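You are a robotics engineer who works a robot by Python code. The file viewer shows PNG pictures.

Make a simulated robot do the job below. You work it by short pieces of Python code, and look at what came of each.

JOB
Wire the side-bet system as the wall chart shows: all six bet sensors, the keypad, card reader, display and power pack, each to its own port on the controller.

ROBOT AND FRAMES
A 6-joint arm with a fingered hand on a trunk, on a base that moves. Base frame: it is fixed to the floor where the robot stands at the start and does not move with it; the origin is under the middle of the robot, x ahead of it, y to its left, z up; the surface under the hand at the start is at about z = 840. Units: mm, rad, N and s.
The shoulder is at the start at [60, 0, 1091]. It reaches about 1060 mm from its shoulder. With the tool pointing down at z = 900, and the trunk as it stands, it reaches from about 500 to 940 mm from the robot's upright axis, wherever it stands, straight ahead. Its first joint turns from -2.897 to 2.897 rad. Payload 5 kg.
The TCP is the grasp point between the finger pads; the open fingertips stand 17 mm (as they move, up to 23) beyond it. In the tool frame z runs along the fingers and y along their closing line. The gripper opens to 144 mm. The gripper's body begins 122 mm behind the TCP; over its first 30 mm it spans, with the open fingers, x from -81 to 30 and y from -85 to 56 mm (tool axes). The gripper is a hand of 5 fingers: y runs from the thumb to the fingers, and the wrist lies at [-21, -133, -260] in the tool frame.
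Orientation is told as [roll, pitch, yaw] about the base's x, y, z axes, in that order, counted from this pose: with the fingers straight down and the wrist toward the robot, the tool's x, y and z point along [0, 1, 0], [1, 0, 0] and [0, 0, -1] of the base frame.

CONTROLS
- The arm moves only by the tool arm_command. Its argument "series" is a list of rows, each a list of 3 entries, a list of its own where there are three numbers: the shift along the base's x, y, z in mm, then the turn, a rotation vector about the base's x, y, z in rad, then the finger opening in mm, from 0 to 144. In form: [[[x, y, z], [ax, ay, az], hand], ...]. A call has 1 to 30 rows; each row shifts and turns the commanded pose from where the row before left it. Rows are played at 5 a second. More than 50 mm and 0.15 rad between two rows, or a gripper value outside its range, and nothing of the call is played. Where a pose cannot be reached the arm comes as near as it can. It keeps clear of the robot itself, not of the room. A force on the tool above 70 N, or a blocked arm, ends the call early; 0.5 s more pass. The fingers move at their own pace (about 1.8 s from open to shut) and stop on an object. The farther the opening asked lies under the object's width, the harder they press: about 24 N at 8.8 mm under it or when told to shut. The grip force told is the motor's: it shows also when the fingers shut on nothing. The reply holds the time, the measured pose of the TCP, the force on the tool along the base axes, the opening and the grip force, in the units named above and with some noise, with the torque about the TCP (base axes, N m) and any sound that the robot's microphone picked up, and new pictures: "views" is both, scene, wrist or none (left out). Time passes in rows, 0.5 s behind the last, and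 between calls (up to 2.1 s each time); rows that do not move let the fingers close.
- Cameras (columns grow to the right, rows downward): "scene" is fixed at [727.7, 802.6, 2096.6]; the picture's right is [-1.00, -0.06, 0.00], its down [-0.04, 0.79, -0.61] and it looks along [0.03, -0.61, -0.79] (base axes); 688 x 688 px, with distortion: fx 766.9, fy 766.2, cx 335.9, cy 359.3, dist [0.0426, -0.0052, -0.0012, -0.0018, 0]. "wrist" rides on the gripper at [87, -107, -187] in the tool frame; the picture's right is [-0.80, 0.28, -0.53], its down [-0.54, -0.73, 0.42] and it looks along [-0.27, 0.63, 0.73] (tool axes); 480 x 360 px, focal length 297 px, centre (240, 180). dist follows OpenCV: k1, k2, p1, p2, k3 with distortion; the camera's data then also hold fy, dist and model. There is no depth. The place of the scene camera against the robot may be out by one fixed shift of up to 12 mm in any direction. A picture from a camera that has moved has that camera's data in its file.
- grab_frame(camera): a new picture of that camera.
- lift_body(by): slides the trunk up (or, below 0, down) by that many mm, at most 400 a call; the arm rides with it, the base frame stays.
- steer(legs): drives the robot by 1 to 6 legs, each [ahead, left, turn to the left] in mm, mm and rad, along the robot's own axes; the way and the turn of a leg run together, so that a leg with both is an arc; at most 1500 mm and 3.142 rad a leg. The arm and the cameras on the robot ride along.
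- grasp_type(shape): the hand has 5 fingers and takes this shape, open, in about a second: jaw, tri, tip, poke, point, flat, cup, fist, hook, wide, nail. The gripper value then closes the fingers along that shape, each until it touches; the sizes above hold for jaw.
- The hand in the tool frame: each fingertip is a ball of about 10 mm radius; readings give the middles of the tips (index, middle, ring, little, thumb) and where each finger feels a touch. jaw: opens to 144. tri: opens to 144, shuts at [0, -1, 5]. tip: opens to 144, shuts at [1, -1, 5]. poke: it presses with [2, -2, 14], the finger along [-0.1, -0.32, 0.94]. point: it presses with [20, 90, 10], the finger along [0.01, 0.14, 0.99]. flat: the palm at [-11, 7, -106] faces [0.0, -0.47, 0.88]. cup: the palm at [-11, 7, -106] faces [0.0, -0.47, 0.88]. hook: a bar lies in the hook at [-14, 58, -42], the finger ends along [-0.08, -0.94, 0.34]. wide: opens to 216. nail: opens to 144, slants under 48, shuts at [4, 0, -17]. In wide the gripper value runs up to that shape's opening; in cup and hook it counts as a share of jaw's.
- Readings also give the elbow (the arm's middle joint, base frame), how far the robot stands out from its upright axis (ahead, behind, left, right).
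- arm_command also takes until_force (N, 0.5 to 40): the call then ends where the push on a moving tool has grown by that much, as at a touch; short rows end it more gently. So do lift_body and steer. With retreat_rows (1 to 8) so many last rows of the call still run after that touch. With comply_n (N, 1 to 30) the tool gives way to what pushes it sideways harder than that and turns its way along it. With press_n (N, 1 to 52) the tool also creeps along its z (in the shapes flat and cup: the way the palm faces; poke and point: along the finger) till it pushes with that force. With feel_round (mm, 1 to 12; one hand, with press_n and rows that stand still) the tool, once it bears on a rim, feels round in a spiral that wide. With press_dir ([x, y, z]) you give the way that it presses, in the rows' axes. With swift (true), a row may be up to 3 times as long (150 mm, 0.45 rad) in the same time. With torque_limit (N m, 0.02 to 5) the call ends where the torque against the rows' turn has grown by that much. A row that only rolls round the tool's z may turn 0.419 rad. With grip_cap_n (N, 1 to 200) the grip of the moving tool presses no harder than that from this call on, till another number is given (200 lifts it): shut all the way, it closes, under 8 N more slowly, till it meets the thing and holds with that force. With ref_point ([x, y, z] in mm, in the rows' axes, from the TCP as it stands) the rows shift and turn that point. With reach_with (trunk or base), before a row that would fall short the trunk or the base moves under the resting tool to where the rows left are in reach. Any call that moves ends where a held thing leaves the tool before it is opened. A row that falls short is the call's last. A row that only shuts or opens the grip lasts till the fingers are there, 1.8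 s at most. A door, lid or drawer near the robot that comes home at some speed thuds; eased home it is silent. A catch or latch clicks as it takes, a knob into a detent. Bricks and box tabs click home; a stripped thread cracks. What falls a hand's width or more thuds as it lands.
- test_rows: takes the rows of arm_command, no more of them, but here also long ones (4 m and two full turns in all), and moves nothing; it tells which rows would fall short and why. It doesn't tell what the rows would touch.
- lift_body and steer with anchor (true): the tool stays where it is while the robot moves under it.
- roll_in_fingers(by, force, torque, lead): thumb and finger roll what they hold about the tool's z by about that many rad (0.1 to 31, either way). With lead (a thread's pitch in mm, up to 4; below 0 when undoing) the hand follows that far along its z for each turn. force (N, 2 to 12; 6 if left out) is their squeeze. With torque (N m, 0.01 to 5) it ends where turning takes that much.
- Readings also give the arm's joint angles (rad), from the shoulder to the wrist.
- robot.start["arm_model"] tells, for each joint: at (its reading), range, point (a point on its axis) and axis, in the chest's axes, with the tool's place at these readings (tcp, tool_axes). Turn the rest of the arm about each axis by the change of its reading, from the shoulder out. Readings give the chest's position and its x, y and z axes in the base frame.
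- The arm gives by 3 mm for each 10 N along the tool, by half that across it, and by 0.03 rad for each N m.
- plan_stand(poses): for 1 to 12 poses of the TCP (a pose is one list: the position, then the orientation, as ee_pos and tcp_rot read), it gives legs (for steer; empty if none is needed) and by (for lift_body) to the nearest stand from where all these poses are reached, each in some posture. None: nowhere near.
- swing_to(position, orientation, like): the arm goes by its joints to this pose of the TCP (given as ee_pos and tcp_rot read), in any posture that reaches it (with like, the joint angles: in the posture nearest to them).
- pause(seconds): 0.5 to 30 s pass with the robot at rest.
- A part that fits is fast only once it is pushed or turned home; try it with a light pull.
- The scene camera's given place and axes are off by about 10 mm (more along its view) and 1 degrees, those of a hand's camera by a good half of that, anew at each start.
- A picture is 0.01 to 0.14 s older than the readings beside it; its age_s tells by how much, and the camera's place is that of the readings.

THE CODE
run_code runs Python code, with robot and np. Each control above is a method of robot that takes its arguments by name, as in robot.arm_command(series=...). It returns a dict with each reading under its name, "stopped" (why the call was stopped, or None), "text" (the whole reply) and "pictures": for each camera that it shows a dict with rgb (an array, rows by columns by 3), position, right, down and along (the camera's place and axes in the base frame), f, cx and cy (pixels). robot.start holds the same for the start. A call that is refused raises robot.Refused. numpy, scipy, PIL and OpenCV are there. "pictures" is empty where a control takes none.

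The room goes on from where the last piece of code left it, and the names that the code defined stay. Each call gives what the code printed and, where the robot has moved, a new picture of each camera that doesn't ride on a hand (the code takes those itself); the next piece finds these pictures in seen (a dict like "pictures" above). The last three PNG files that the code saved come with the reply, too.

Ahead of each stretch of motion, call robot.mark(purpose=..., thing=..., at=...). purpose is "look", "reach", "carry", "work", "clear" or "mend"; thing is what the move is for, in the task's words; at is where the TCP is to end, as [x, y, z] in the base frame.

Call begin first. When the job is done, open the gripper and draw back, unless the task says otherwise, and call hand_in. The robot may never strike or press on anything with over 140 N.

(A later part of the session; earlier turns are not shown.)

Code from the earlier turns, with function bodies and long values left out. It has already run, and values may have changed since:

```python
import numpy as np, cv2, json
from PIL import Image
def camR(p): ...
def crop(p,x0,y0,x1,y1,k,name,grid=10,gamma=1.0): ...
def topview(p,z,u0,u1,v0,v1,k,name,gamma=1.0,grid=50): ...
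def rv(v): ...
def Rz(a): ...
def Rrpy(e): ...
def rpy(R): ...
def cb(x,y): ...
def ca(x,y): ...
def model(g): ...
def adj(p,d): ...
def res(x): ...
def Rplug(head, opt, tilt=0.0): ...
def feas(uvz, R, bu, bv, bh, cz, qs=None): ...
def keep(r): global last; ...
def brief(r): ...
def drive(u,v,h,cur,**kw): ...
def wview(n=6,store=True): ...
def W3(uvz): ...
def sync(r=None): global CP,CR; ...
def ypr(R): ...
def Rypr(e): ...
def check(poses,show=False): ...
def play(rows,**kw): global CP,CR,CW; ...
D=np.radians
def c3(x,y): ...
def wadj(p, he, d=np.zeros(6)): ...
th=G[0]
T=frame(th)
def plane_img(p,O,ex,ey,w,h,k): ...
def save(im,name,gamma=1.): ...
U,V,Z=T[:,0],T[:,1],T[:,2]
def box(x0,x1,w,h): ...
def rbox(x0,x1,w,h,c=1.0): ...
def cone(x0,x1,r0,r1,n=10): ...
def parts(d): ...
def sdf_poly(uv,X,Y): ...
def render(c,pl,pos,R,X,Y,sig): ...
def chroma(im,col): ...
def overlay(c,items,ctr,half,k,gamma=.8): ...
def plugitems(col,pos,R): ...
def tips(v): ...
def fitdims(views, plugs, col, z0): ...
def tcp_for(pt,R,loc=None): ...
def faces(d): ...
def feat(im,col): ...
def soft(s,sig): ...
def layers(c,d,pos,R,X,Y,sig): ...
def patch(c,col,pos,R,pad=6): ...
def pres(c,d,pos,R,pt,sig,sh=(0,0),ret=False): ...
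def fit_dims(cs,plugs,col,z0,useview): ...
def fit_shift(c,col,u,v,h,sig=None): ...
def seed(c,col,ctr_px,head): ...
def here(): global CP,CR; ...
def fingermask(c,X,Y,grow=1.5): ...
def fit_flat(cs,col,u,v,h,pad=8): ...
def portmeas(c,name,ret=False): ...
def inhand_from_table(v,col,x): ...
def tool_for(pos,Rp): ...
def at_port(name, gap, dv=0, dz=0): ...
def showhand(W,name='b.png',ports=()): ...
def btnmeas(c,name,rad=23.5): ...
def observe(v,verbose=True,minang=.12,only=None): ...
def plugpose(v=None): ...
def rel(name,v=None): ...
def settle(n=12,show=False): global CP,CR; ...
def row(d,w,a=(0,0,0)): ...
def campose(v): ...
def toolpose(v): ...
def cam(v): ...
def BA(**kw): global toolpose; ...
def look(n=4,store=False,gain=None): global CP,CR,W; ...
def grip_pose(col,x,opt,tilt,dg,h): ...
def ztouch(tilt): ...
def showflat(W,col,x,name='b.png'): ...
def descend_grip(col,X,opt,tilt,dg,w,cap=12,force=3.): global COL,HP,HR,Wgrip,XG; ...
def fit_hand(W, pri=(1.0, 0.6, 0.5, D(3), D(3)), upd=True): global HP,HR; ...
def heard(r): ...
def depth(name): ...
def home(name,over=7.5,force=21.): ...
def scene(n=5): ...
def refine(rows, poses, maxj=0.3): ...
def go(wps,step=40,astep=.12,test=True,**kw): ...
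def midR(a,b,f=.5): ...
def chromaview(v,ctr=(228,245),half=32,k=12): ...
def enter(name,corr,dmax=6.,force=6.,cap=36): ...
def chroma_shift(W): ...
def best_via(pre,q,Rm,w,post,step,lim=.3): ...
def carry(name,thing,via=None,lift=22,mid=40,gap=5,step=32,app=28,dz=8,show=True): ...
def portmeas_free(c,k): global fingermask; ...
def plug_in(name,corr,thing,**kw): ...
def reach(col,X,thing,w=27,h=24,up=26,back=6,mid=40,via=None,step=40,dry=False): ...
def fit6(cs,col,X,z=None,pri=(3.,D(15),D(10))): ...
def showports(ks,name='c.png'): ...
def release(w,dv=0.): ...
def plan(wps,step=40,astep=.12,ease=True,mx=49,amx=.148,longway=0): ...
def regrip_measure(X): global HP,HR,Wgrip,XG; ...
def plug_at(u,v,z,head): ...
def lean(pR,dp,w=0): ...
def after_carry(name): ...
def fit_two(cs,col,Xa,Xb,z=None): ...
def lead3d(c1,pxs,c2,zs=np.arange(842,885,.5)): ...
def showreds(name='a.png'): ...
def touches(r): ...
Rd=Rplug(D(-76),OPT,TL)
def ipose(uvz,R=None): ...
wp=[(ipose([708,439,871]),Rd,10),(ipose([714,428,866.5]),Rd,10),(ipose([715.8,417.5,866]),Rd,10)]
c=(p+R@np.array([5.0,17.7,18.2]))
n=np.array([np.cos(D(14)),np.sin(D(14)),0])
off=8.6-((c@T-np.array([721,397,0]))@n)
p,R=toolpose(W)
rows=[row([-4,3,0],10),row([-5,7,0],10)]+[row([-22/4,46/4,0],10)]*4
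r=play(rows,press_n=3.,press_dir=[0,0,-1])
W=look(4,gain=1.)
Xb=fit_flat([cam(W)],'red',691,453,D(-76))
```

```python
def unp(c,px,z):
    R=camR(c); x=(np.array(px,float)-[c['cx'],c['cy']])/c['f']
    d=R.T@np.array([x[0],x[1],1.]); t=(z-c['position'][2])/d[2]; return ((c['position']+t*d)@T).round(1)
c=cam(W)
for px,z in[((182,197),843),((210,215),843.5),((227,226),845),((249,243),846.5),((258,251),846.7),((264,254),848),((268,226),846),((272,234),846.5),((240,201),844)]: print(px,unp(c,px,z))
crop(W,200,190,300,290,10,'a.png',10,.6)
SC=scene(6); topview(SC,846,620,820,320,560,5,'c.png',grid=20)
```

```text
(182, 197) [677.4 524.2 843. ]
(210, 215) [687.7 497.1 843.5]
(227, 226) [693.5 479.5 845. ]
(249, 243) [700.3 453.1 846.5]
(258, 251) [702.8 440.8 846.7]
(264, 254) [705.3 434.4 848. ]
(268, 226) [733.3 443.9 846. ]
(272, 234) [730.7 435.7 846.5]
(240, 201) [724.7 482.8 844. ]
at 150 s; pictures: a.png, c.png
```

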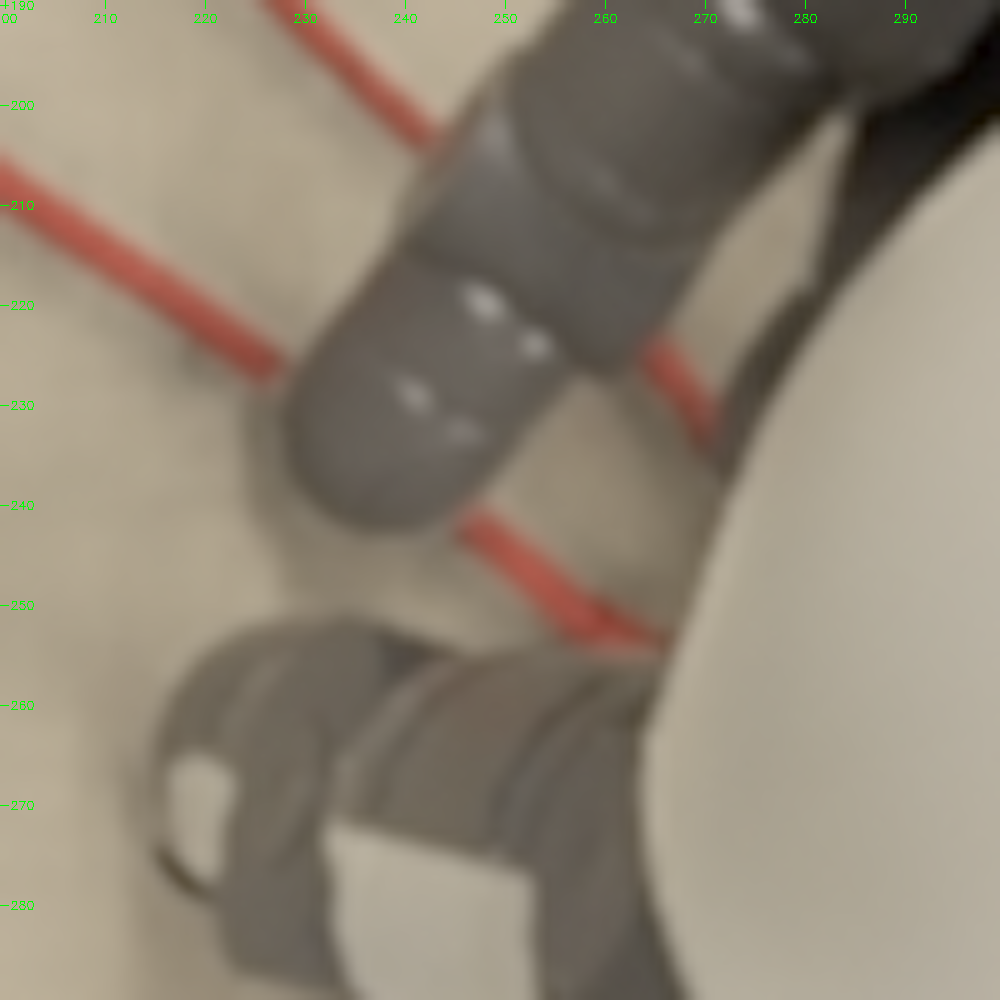

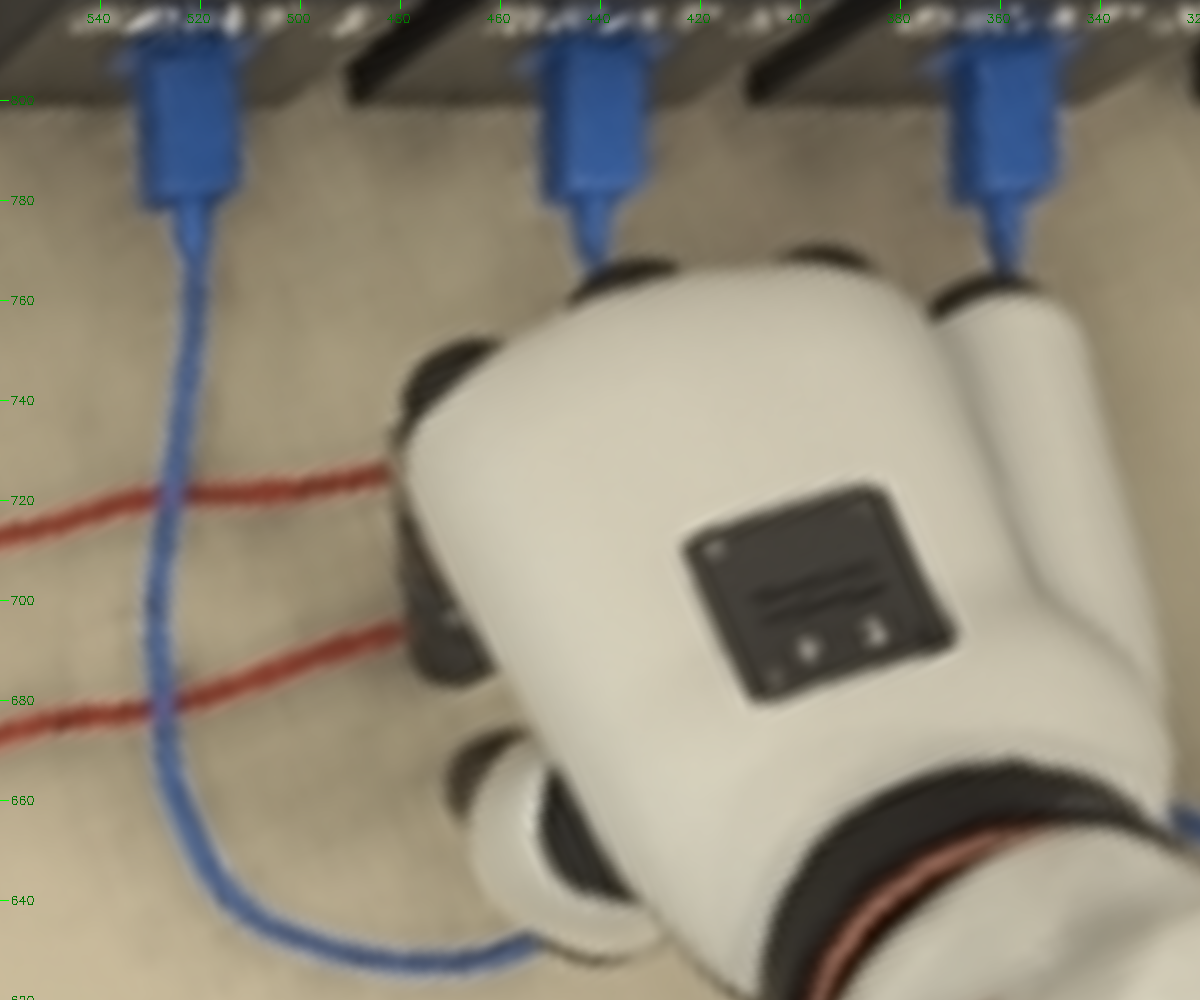

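```python
Xb=np.array([709.3,412.8,D(-76)]); OPT='B';TL=D(13);DG=19
pg,Rg=grip_pose('red',Xb,OPT,TL,DG,ztouch(TL)+15)
robot.mark(purpose="reach",thing="red power plug (for the power pack)",at=grip_pose('red',Xb,OPT,TL,DG,ztouch(TL))[0].round().tolist())
ax=T@np.array([np.cos(Xb[2]),np.sin(Xb[2]),0])
wp=[(CP+Z*10,CR,14),(pg-ax*22+Z*1,Rg,19),(pg-ax*2,Rg,19)]
r=go(wp,16)
W=look(4,store=True); print((tips(W)@T).round(1), r.get('touch'))
X2=fit_flat([cam(W)],'red',*Xb); print(X2[:2],np.degrees(X2[2])); Xb=X2 if np.hypot(*(X2-Xb)[:2])<8 else Xb
showreds('a.png'); crop(W,0,0,480,360,3,'b.png',20,.7)
```

```text
t 150.9 uvz [706.7 433.3 873.8] rot [-0.223, -0.001, -0.106] F(uvz) [0.3 0.3 1.2] w 18.9 g 0.0 stop None
[[725.5 436.8 867.3]
 [687.  427.1 868.9]] None
[705.835 398.219] -86.28402125448993
at 151 s; pictures: scene, a.png, b.png
```

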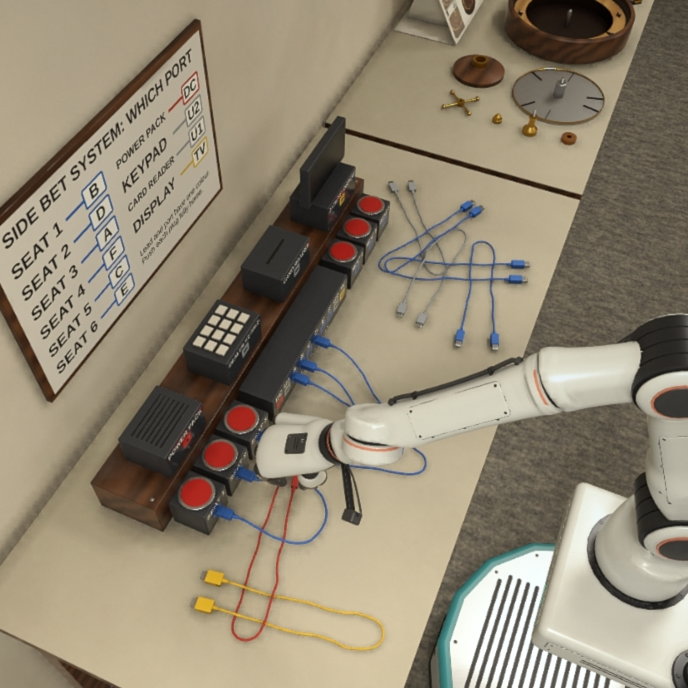

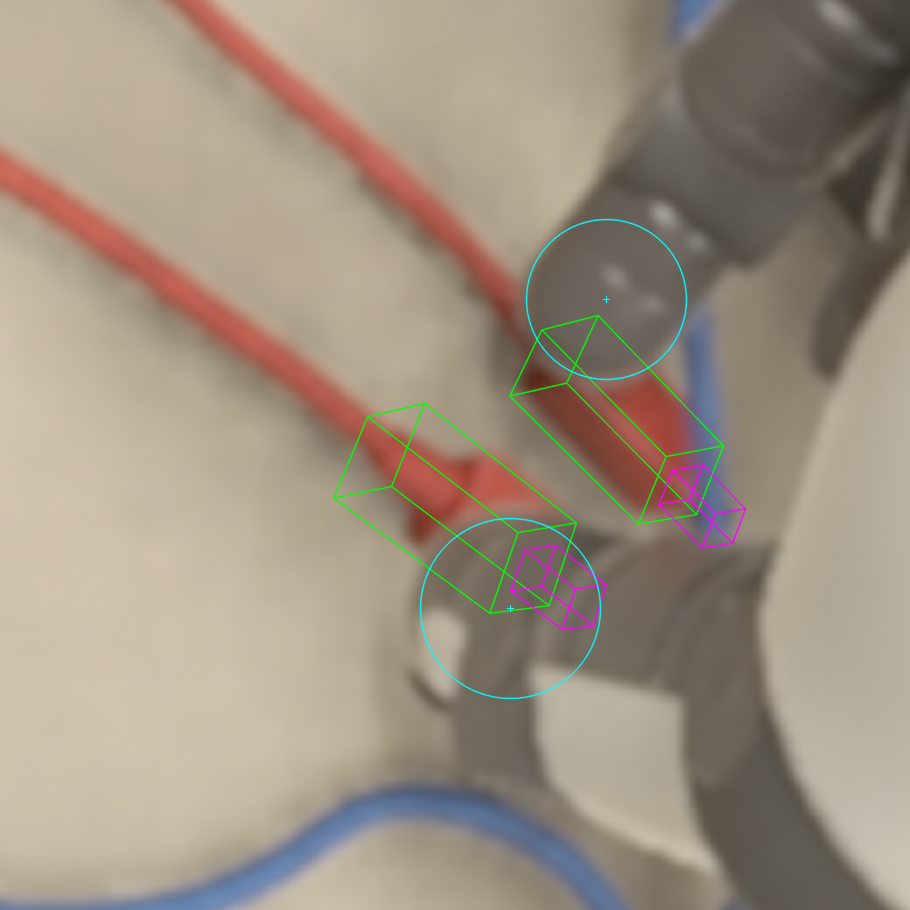

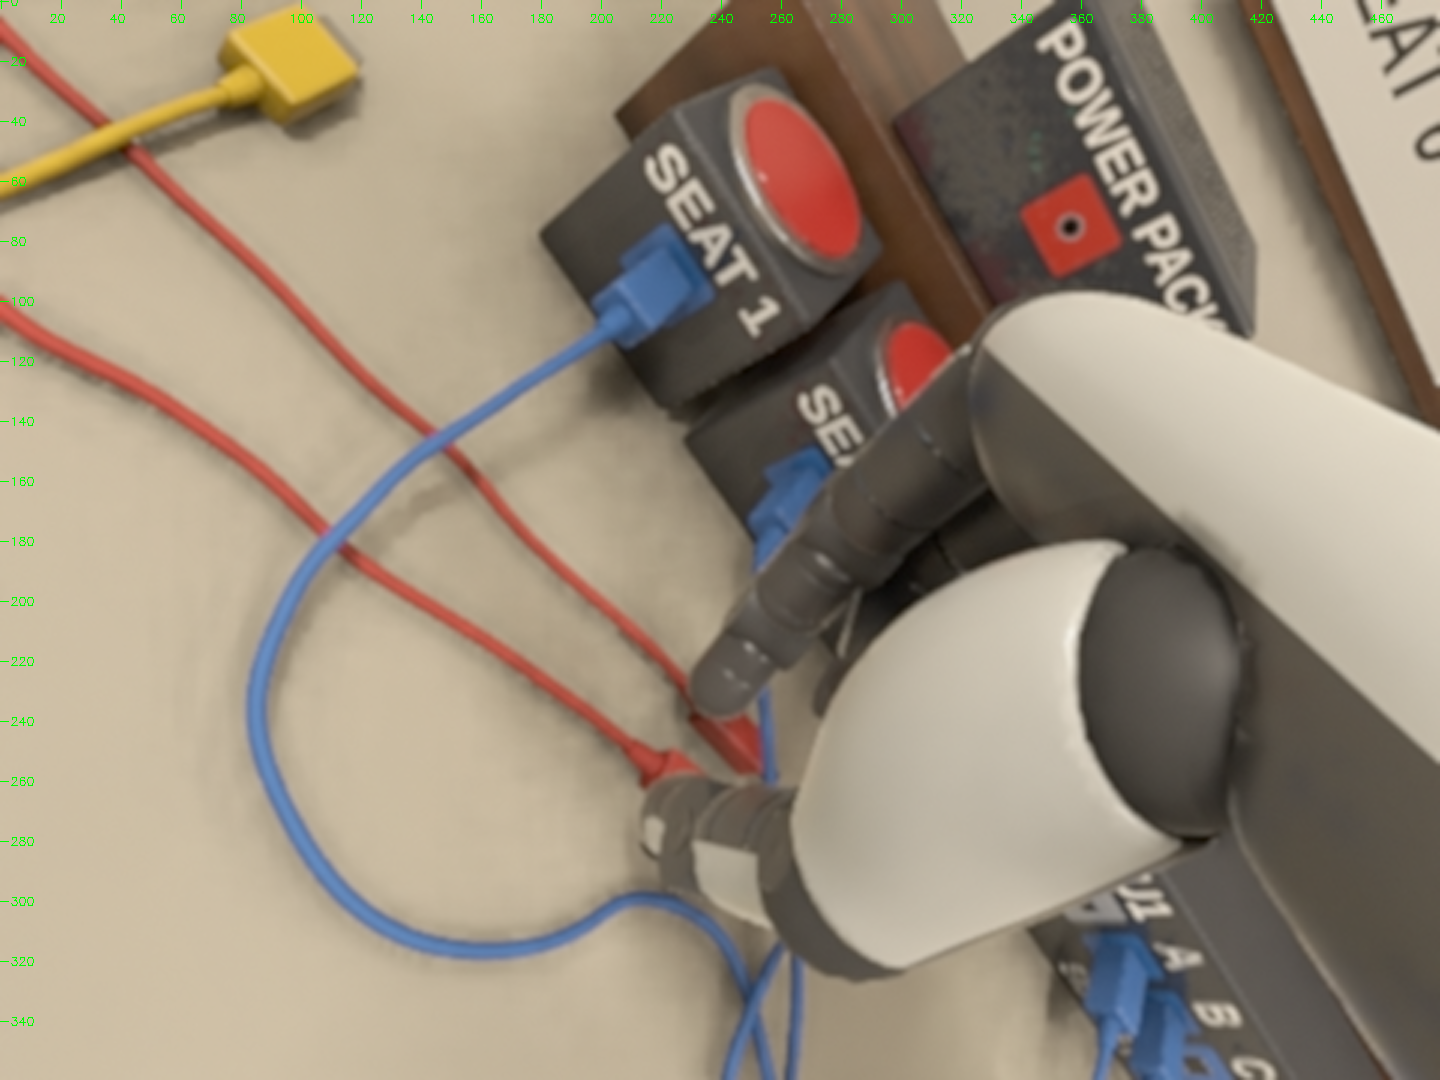

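```python
c=cam(W)
print('S1 lead',[unp(c,px,842.5)[:2] for px in[(165,316),(180,314),(195,307),(203,301),(212,299),(225,301),(237,310),(245,323)]])
print('b cable',[unp(c,px,z)[:2] for px,z in[((180,225),845),((200,240),846.3),((210,248.5),846.6),((217,254),846.7)]])
def plugsat(Xa_,Xb_,name='a.png',cen=(230,250),rad=40,k=11):
    it=plugitems('red',W3([*Xa_[:2],846.5]),Rz(th+Xa_[2]))+plugitems('red',W3([*Xb_[:2],846.5]),Rz(th+Xb_[2]))
    Image.fromarray(overlay(cam(W),it,cen,rad,k,.6)).save(name)
plugsat([735.5,400,D(-84)],[709.5,398.5,D(-83)])
SC=scene(6); topview(SC,846,640,780,380,520,8,'c.png',grid=10)
```

```text
S1 lead [array([643.6, 434.7]), array([651.9, 425.9]), array([663.4, 418.7]), array([671.2, 415.6]), array([677.9, 409.7]), array([685.4, 398.1]), array([688.5, 383.3]), array([686.4, 369.7])]
b cable [array([696.6, 470.5]), array([701.2, 450.1]), array([703.3, 438.6]), array([705.1, 430.6])]
at 151 s; pictures: a.png, c.png
```

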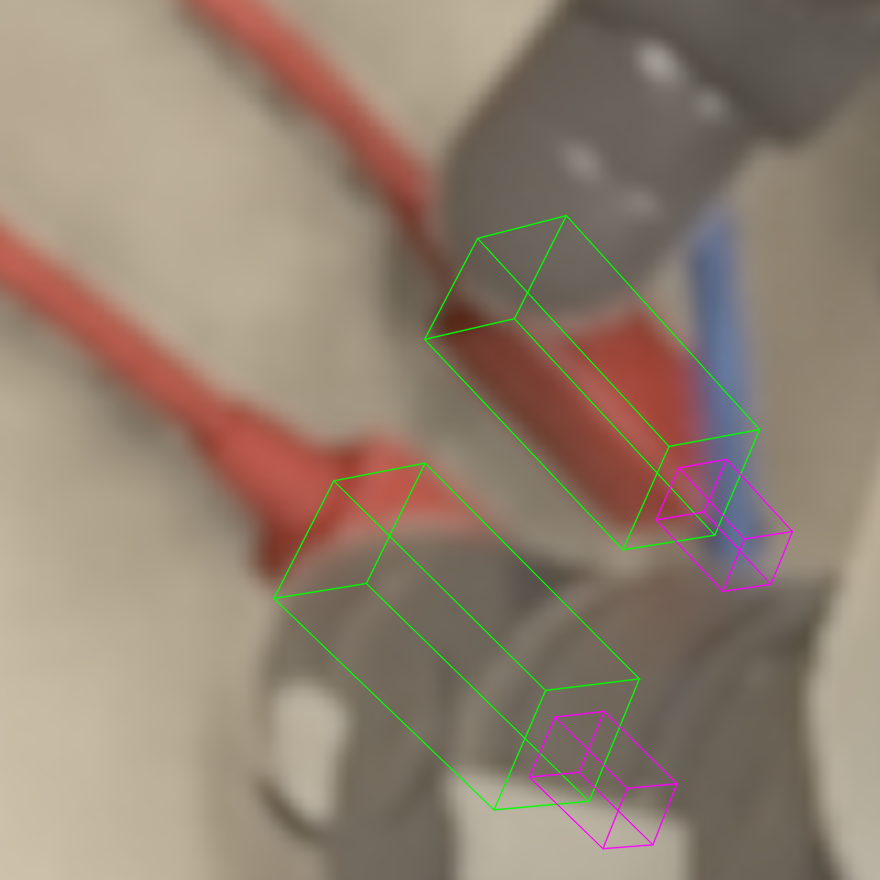

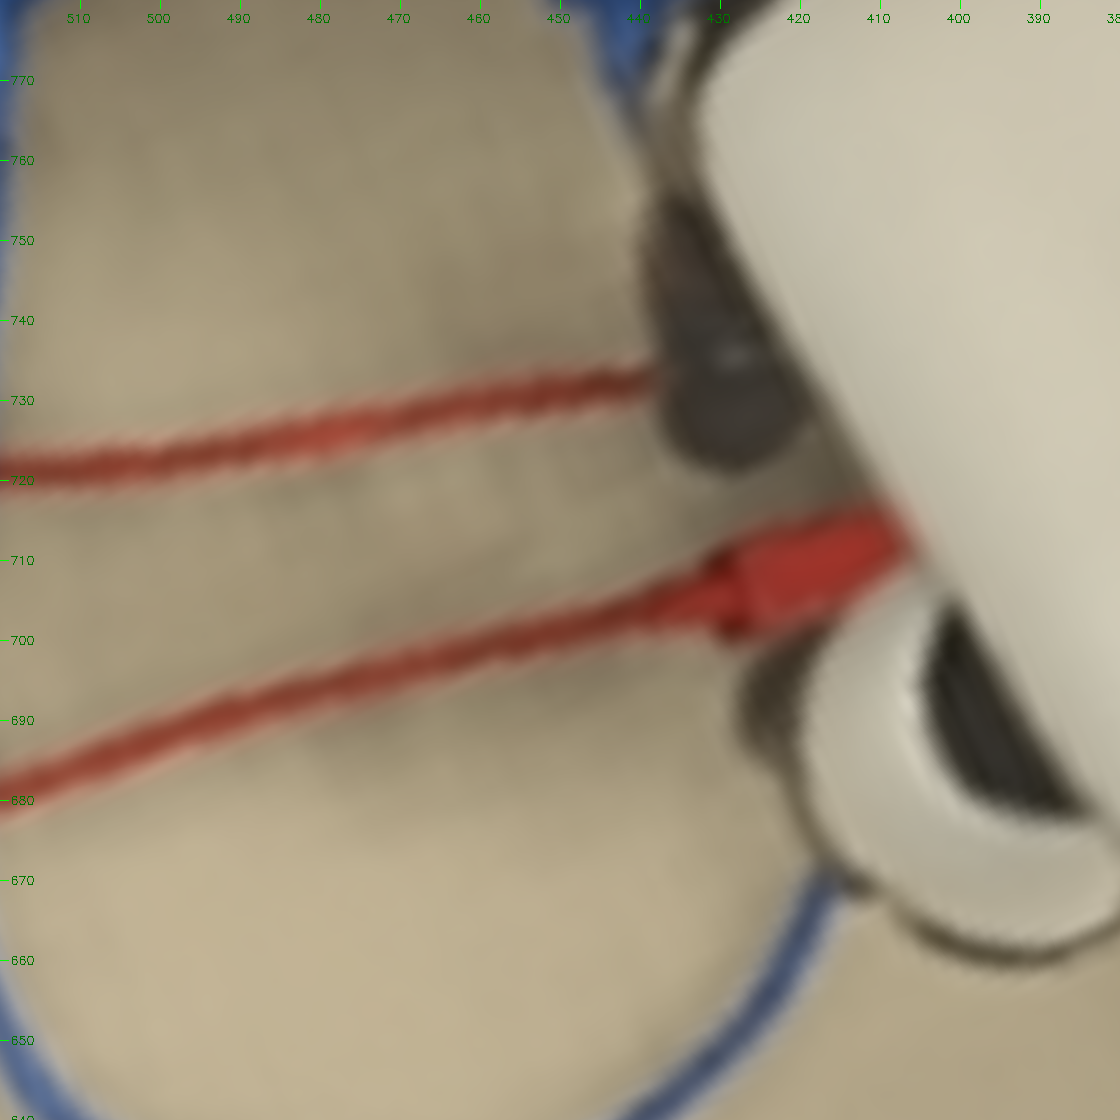

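```python
look(1,gain=.8)
Rg=Rplug(D(-78),OPT,TL); IT=np.array([2.0,15.3,4.8])
wp=[(ipose([720.5,425.3,866],Rg),Rg,12),(ipose([720,425,861.3],Rg),Rg,12)]
rows,_=plan(wp,10,ease=False)
rows+=[row([-3,-.6,-.8],12),row([-2.7,-.5,-1],12),row([0,0,0],12),row([2.5,.5,-3],12)]
r=play(rows,until_force=5.); brief(r); print(r.get('touch'))
W=look(4,gain=1.); print((tips(W)@T).round(1))
Xb=np.array([705.7,401.5,D(-78)]); plugsat([735.5,401,D(-84)],Xb); crop(W,0,0,480,360,3,'b.png',20,.7)
```

```text
t 153.2 uvz [698.9 420.8 865.7] rot [-0.225, -0.001, -0.147] F(uvz) [-0.8  0.2  3.9] w 12.0 g 0.0 stop stopped in row 6: the force on the tool changed by as much as was asked; the commanded pose now lies on the row's line, as far along as the tool got
[[3.3, 12.4, 14.1], None, None, None, None]
[[714.2 423.3 859.6]
 [683.4 416.6 861.8]]
at 153 s; pictures: scene, a.png, b.png
```

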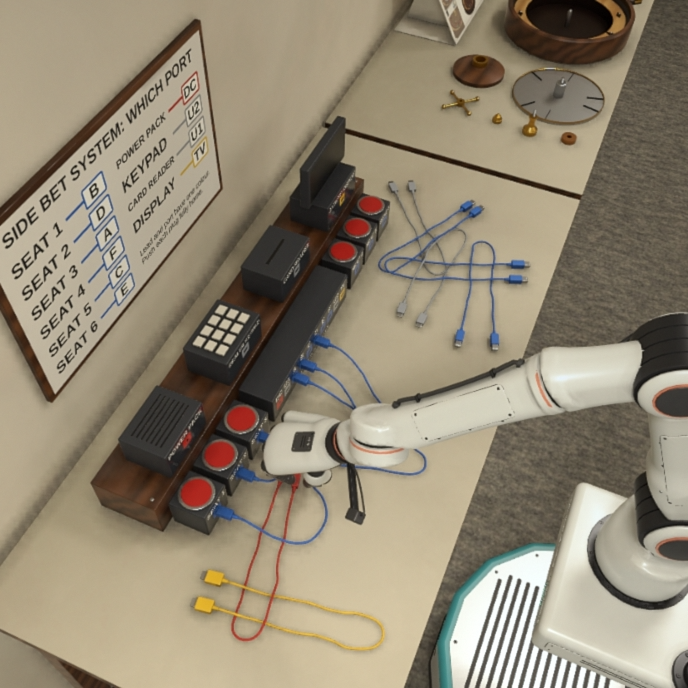

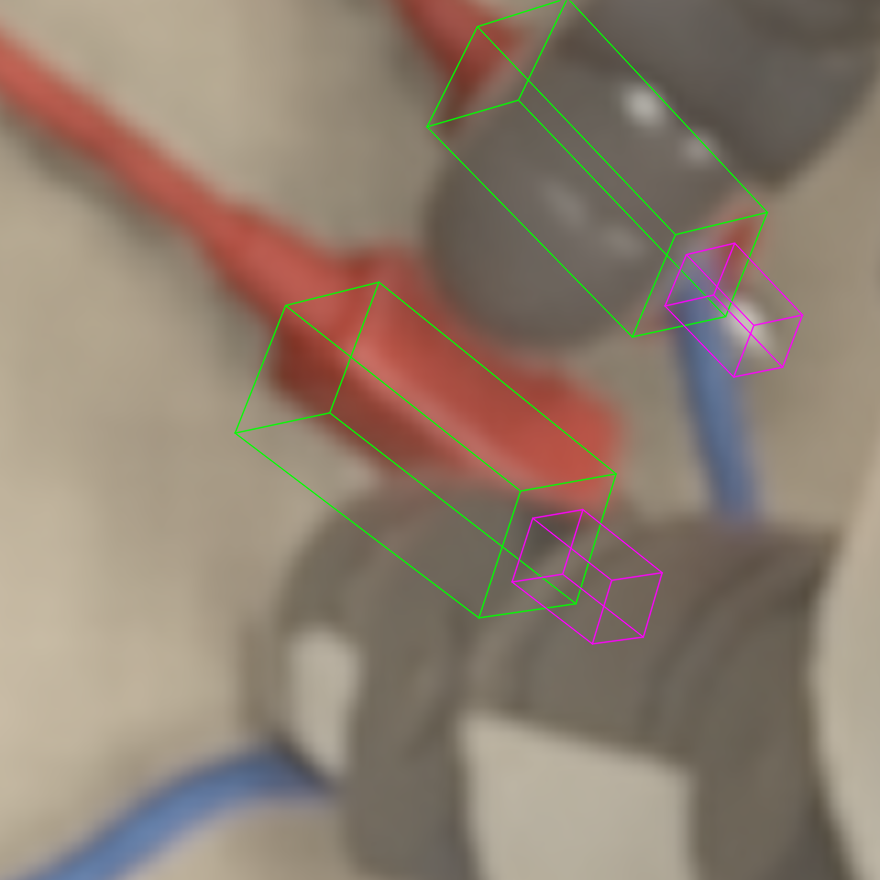

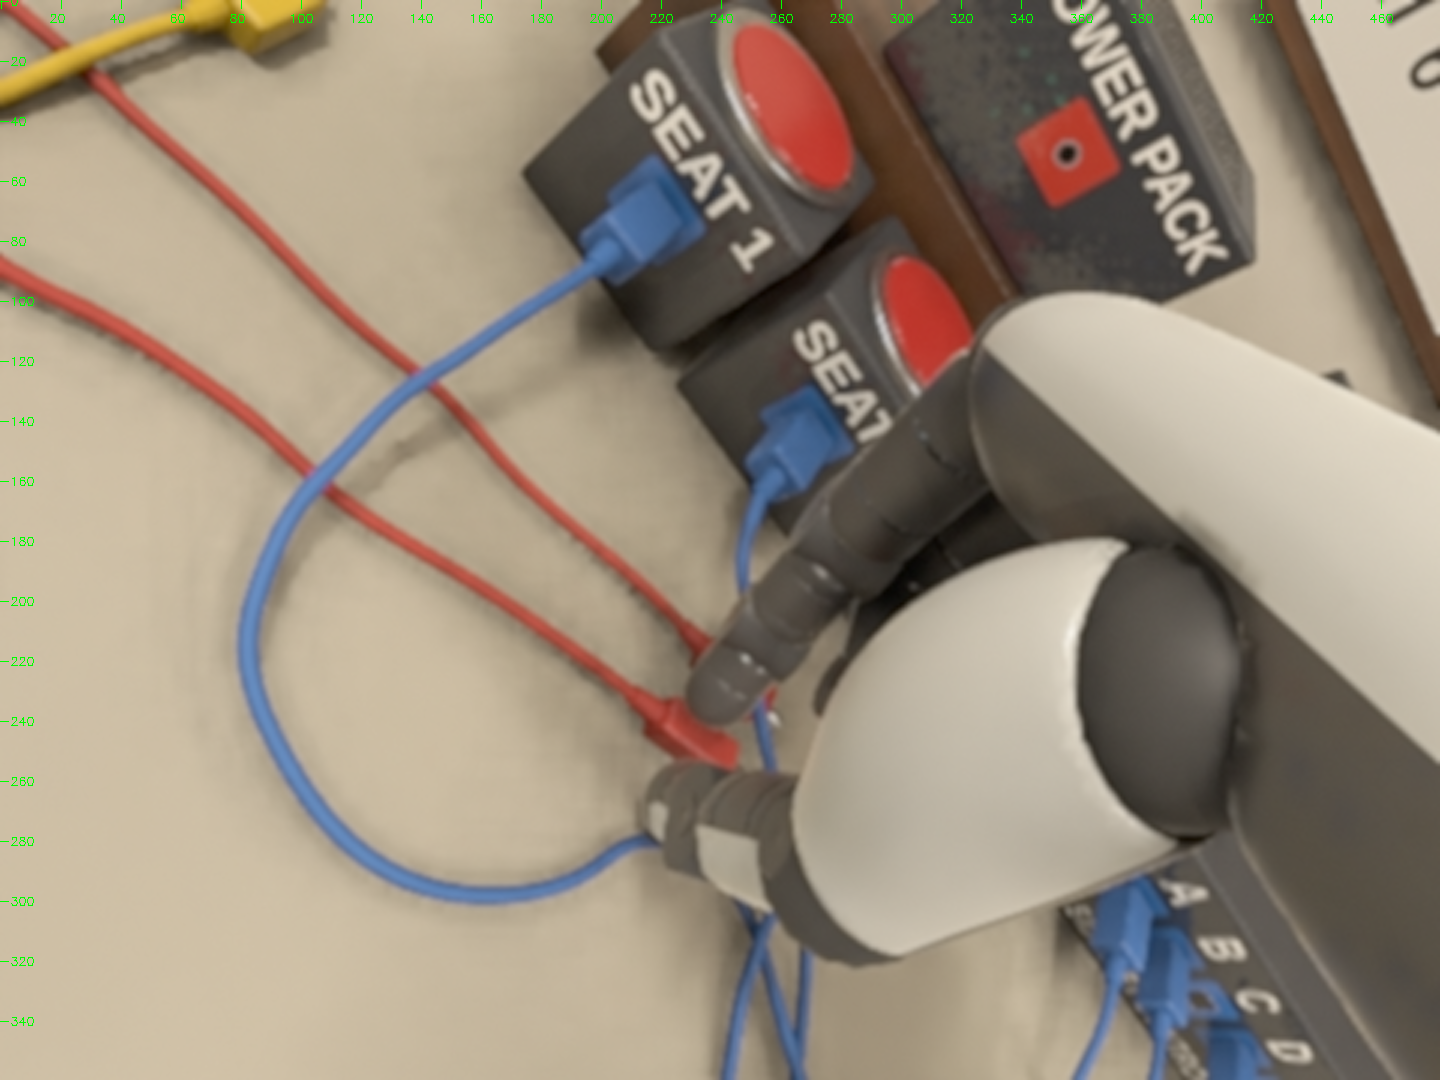

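```python
IT=np.array(W['read']['fingertips'][0]); t0=tips(W)[0]@T
rows=[row(np.array([719.2,424.3,859.3])-t0,12),row([0,0,-1.5],12),row([-3,-.6,0],12),row([-2.5,-.5,0],12),row([0,0,0],12),row([2.2,.5,-1.5],12)]
r=play(rows,until_force=4.); brief(r); print(r.get('touch'))
W=look(4,gain=1.); print((tips(W)@T).round(1))
X2=fit_flat([cam(W)],'red',706,401.5,D(-78)); print(X2[:2],np.degrees(X2[2])); plugsat([735.5,401,D(-84)],X2); crop(W,0,0,480,360,3,'b.png',20,.7)
```

```text
t 154.9 uvz [700.5 422.1 865.2] rot [-0.225, -0.008, -0.145] F(uvz) [0.2 0.3 2.3] w 12.2 g 0.1 stop stopped in row 6: the force on the tool changed by as much as was asked; the commanded pose now lies on the row's line, as far along as the tool got
[[2.5, 12.8, 14.3], None, None, None, None]
[[715.8 424.8 859.3]
 [685.  418.  861.3]]
[710.573 404.004] -76.86718145258216
at 155 s; pictures: scene, a.png, b.png
```

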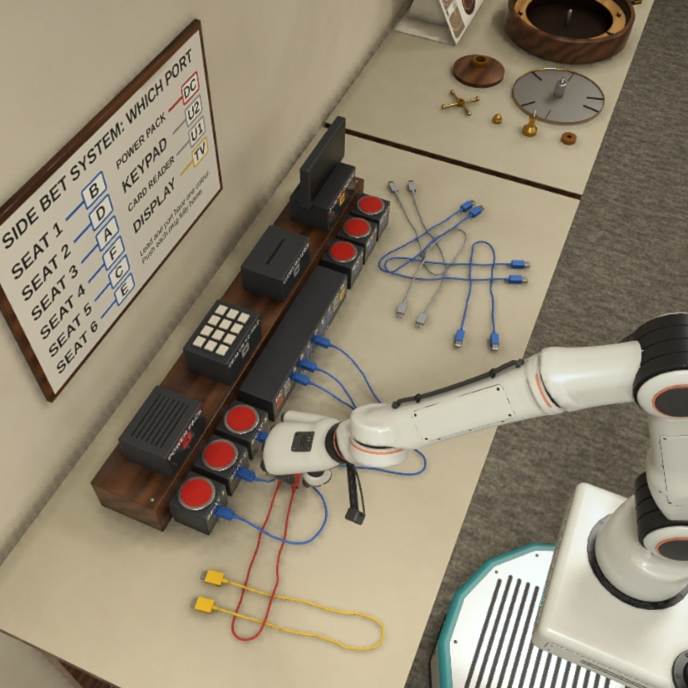

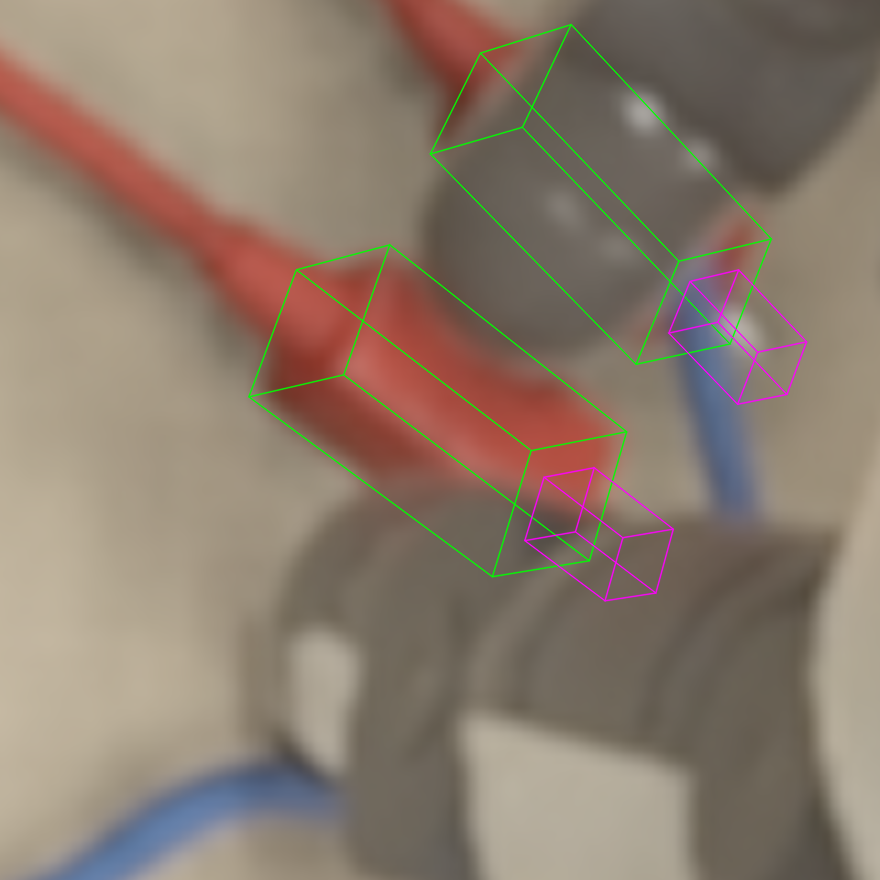

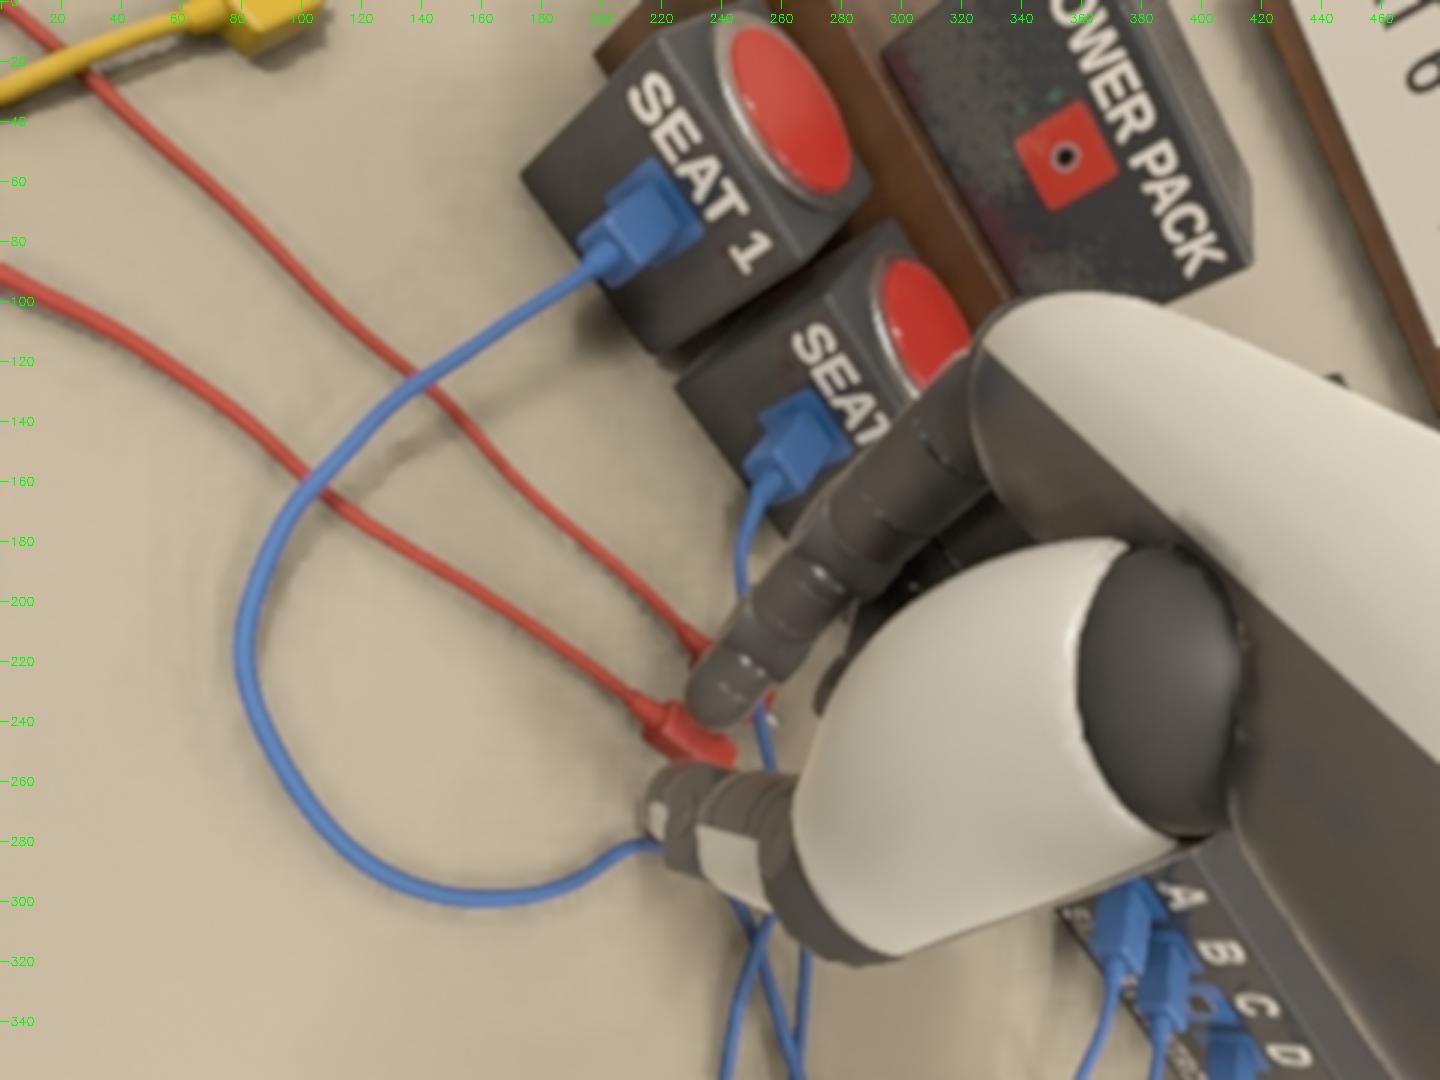

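```python
rows=[row([-3,-.6,-.3],12),row([-3,-.6,0],12),row([0,0,0],12),row([0,0,3.2],12),row([0,0,0],12),row([4,.8,0],12),row([3.8,.8,-2],12)]
r=play(rows,until_force=8.); brief(r); print(r.get('touch'))
W=look(4,gain=1.); print((tips(W)@T).round(1))
X2=fit_flat([cam(W)],'red',706,401.5,D(-78)); print(X2[:2],np.degrees(X2[2])); plugsat([735.5,401,D(-84)],X2); crop(W,0,0,480,360,3,'b.png',20,.7)
```

```text
t 157.0 uvz [701.6 423.4 865.5] rot [-0.225, -0.005, -0.147] F(uvz) [-0.4  0.   0.3] w 12.3 g 0.1 stop None
None
[[718.  425.3 859.1]
 [687.2 418.5 861.2]]
[705.006 402.527] -77.2491984395088
at 157 s; pictures: scene, a.png, b.png
```

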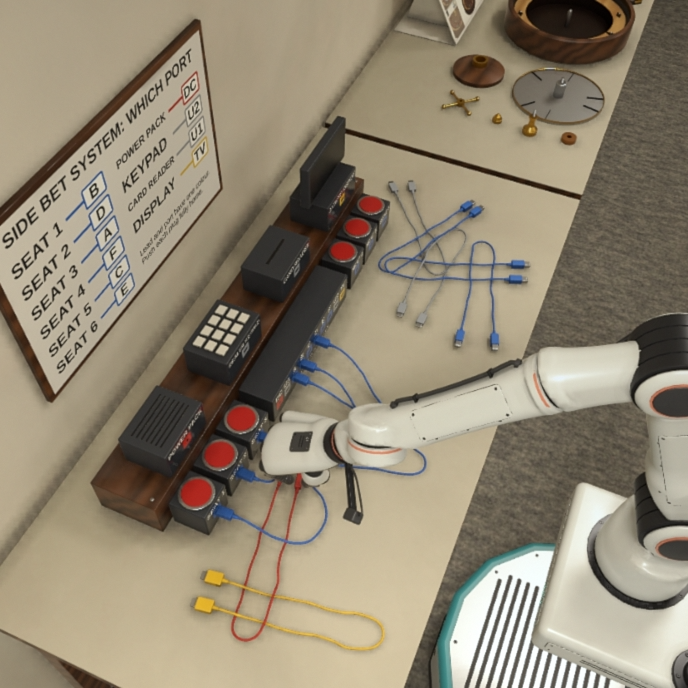

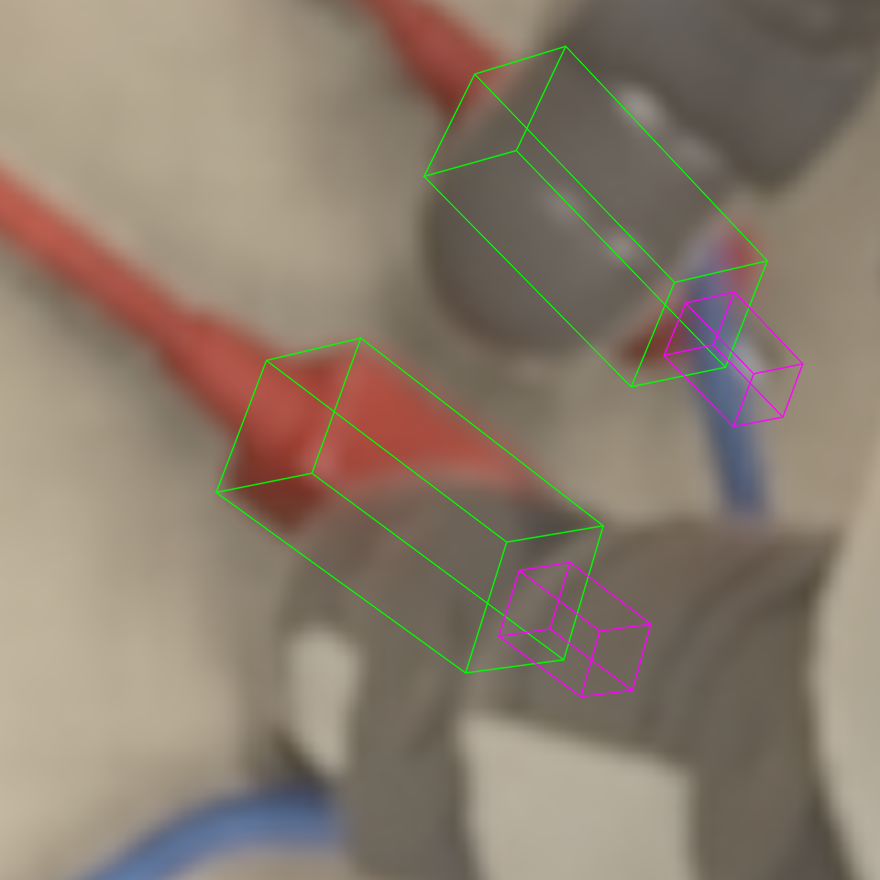

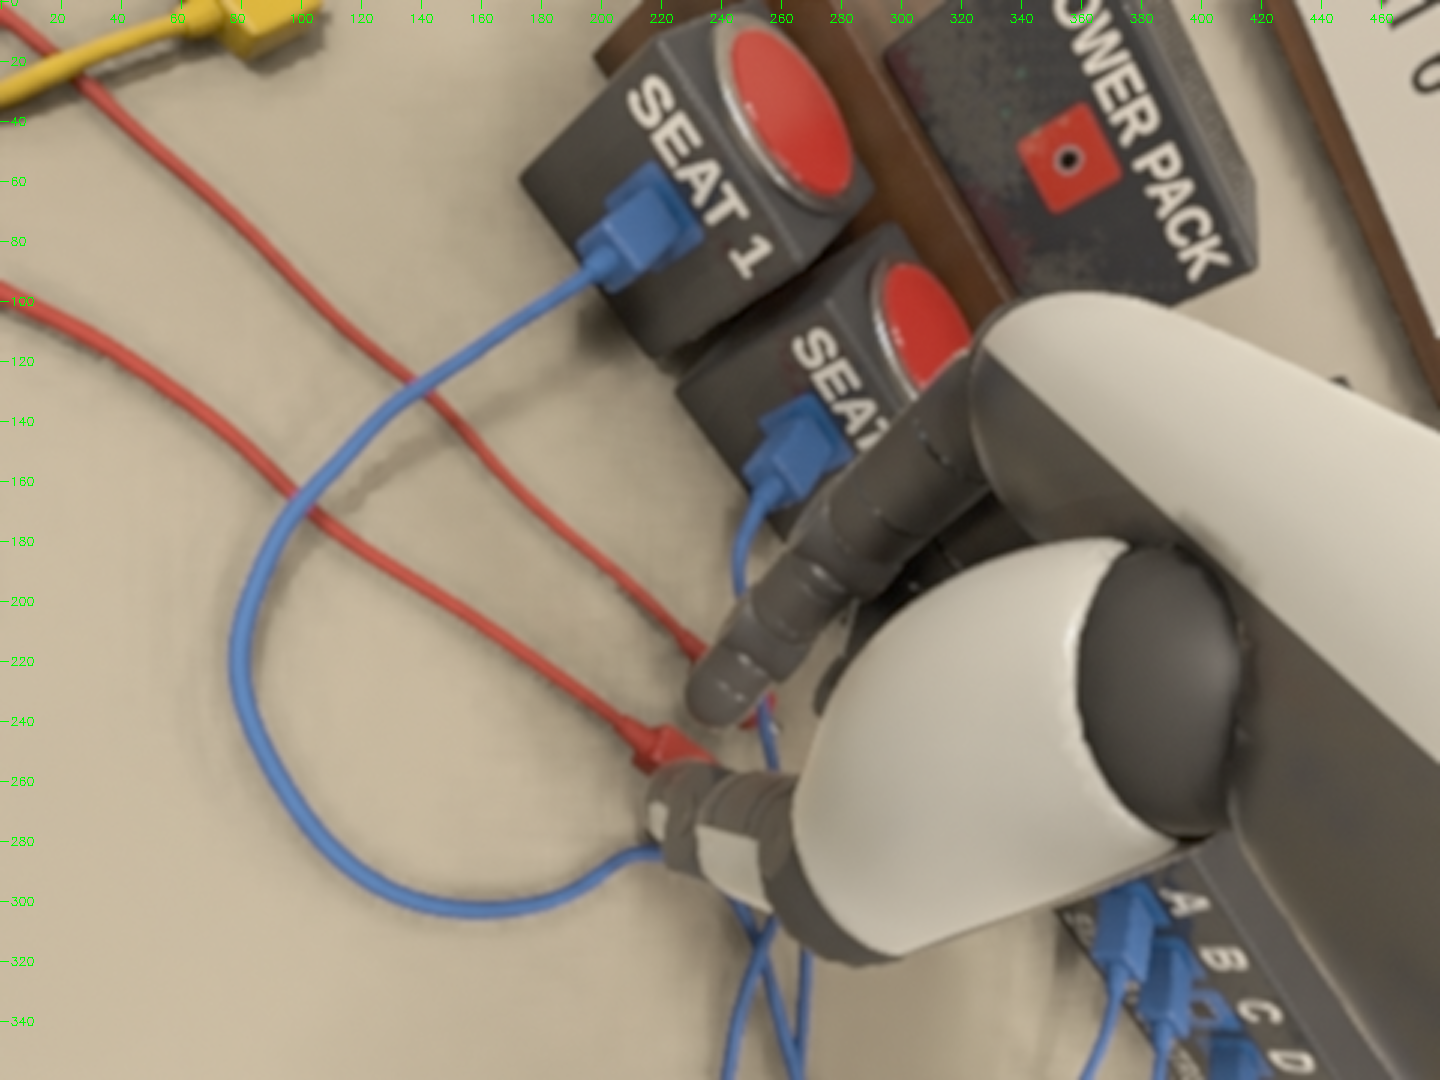

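```python
Xb=X2; robot.mark(purpose="reach",thing="red power plug (for the power pack)",at=grip_pose('red',Xb,OPT,TL,DG,ztouch(TL))[0].round().tolist())
mid=tips(W).mean(0)@T; tgt=np.array([Xb[0]-19*np.cos(Xb[2]),Xb[1]-19*np.sin(Xb[2])]); d=tgt-mid[:2]; print(d)
rows=[row([d[0],d[1],-1],12)]+[row([0,0,-2.5],12)]*4+[row([0,0,0],0)]
r=play(rows,until_force=3.5,retreat_rows=1,grip_cap_n=16); brief(r); print(r.get('touch'))
COL='red'; regrip_measure(Xb); print((tips(W)@T).round(1))
p,R=toolpose(W)
for t in W['read']['touch'] or []:
    if t: print(((p+R@np.array(t))@T).round(1))
```

```text
[-1.761 -0.857]
t 159.8 uvz [700.4 420.7 859.9] rot [-0.225, -0.008, -0.145] F(uvz) [1.1 0.5 3.1] w 4.9 g 15.8 stop None
[[2.2, 5.0, 6.7], None, None, None, [1.1, -7.9, 6.7]]
plug [703.656 401.808] -76.0 pinch z 855.3 HP [-15.181  -0.334  17.133] yaw in hand 2.0
[[711.  423.2 853.6]
 [685.4 416.6 856.1]]
[704.8 421.8 853. ]
[692.4 418.  853.2]
at 160 s; pictures: scene, b.png
```

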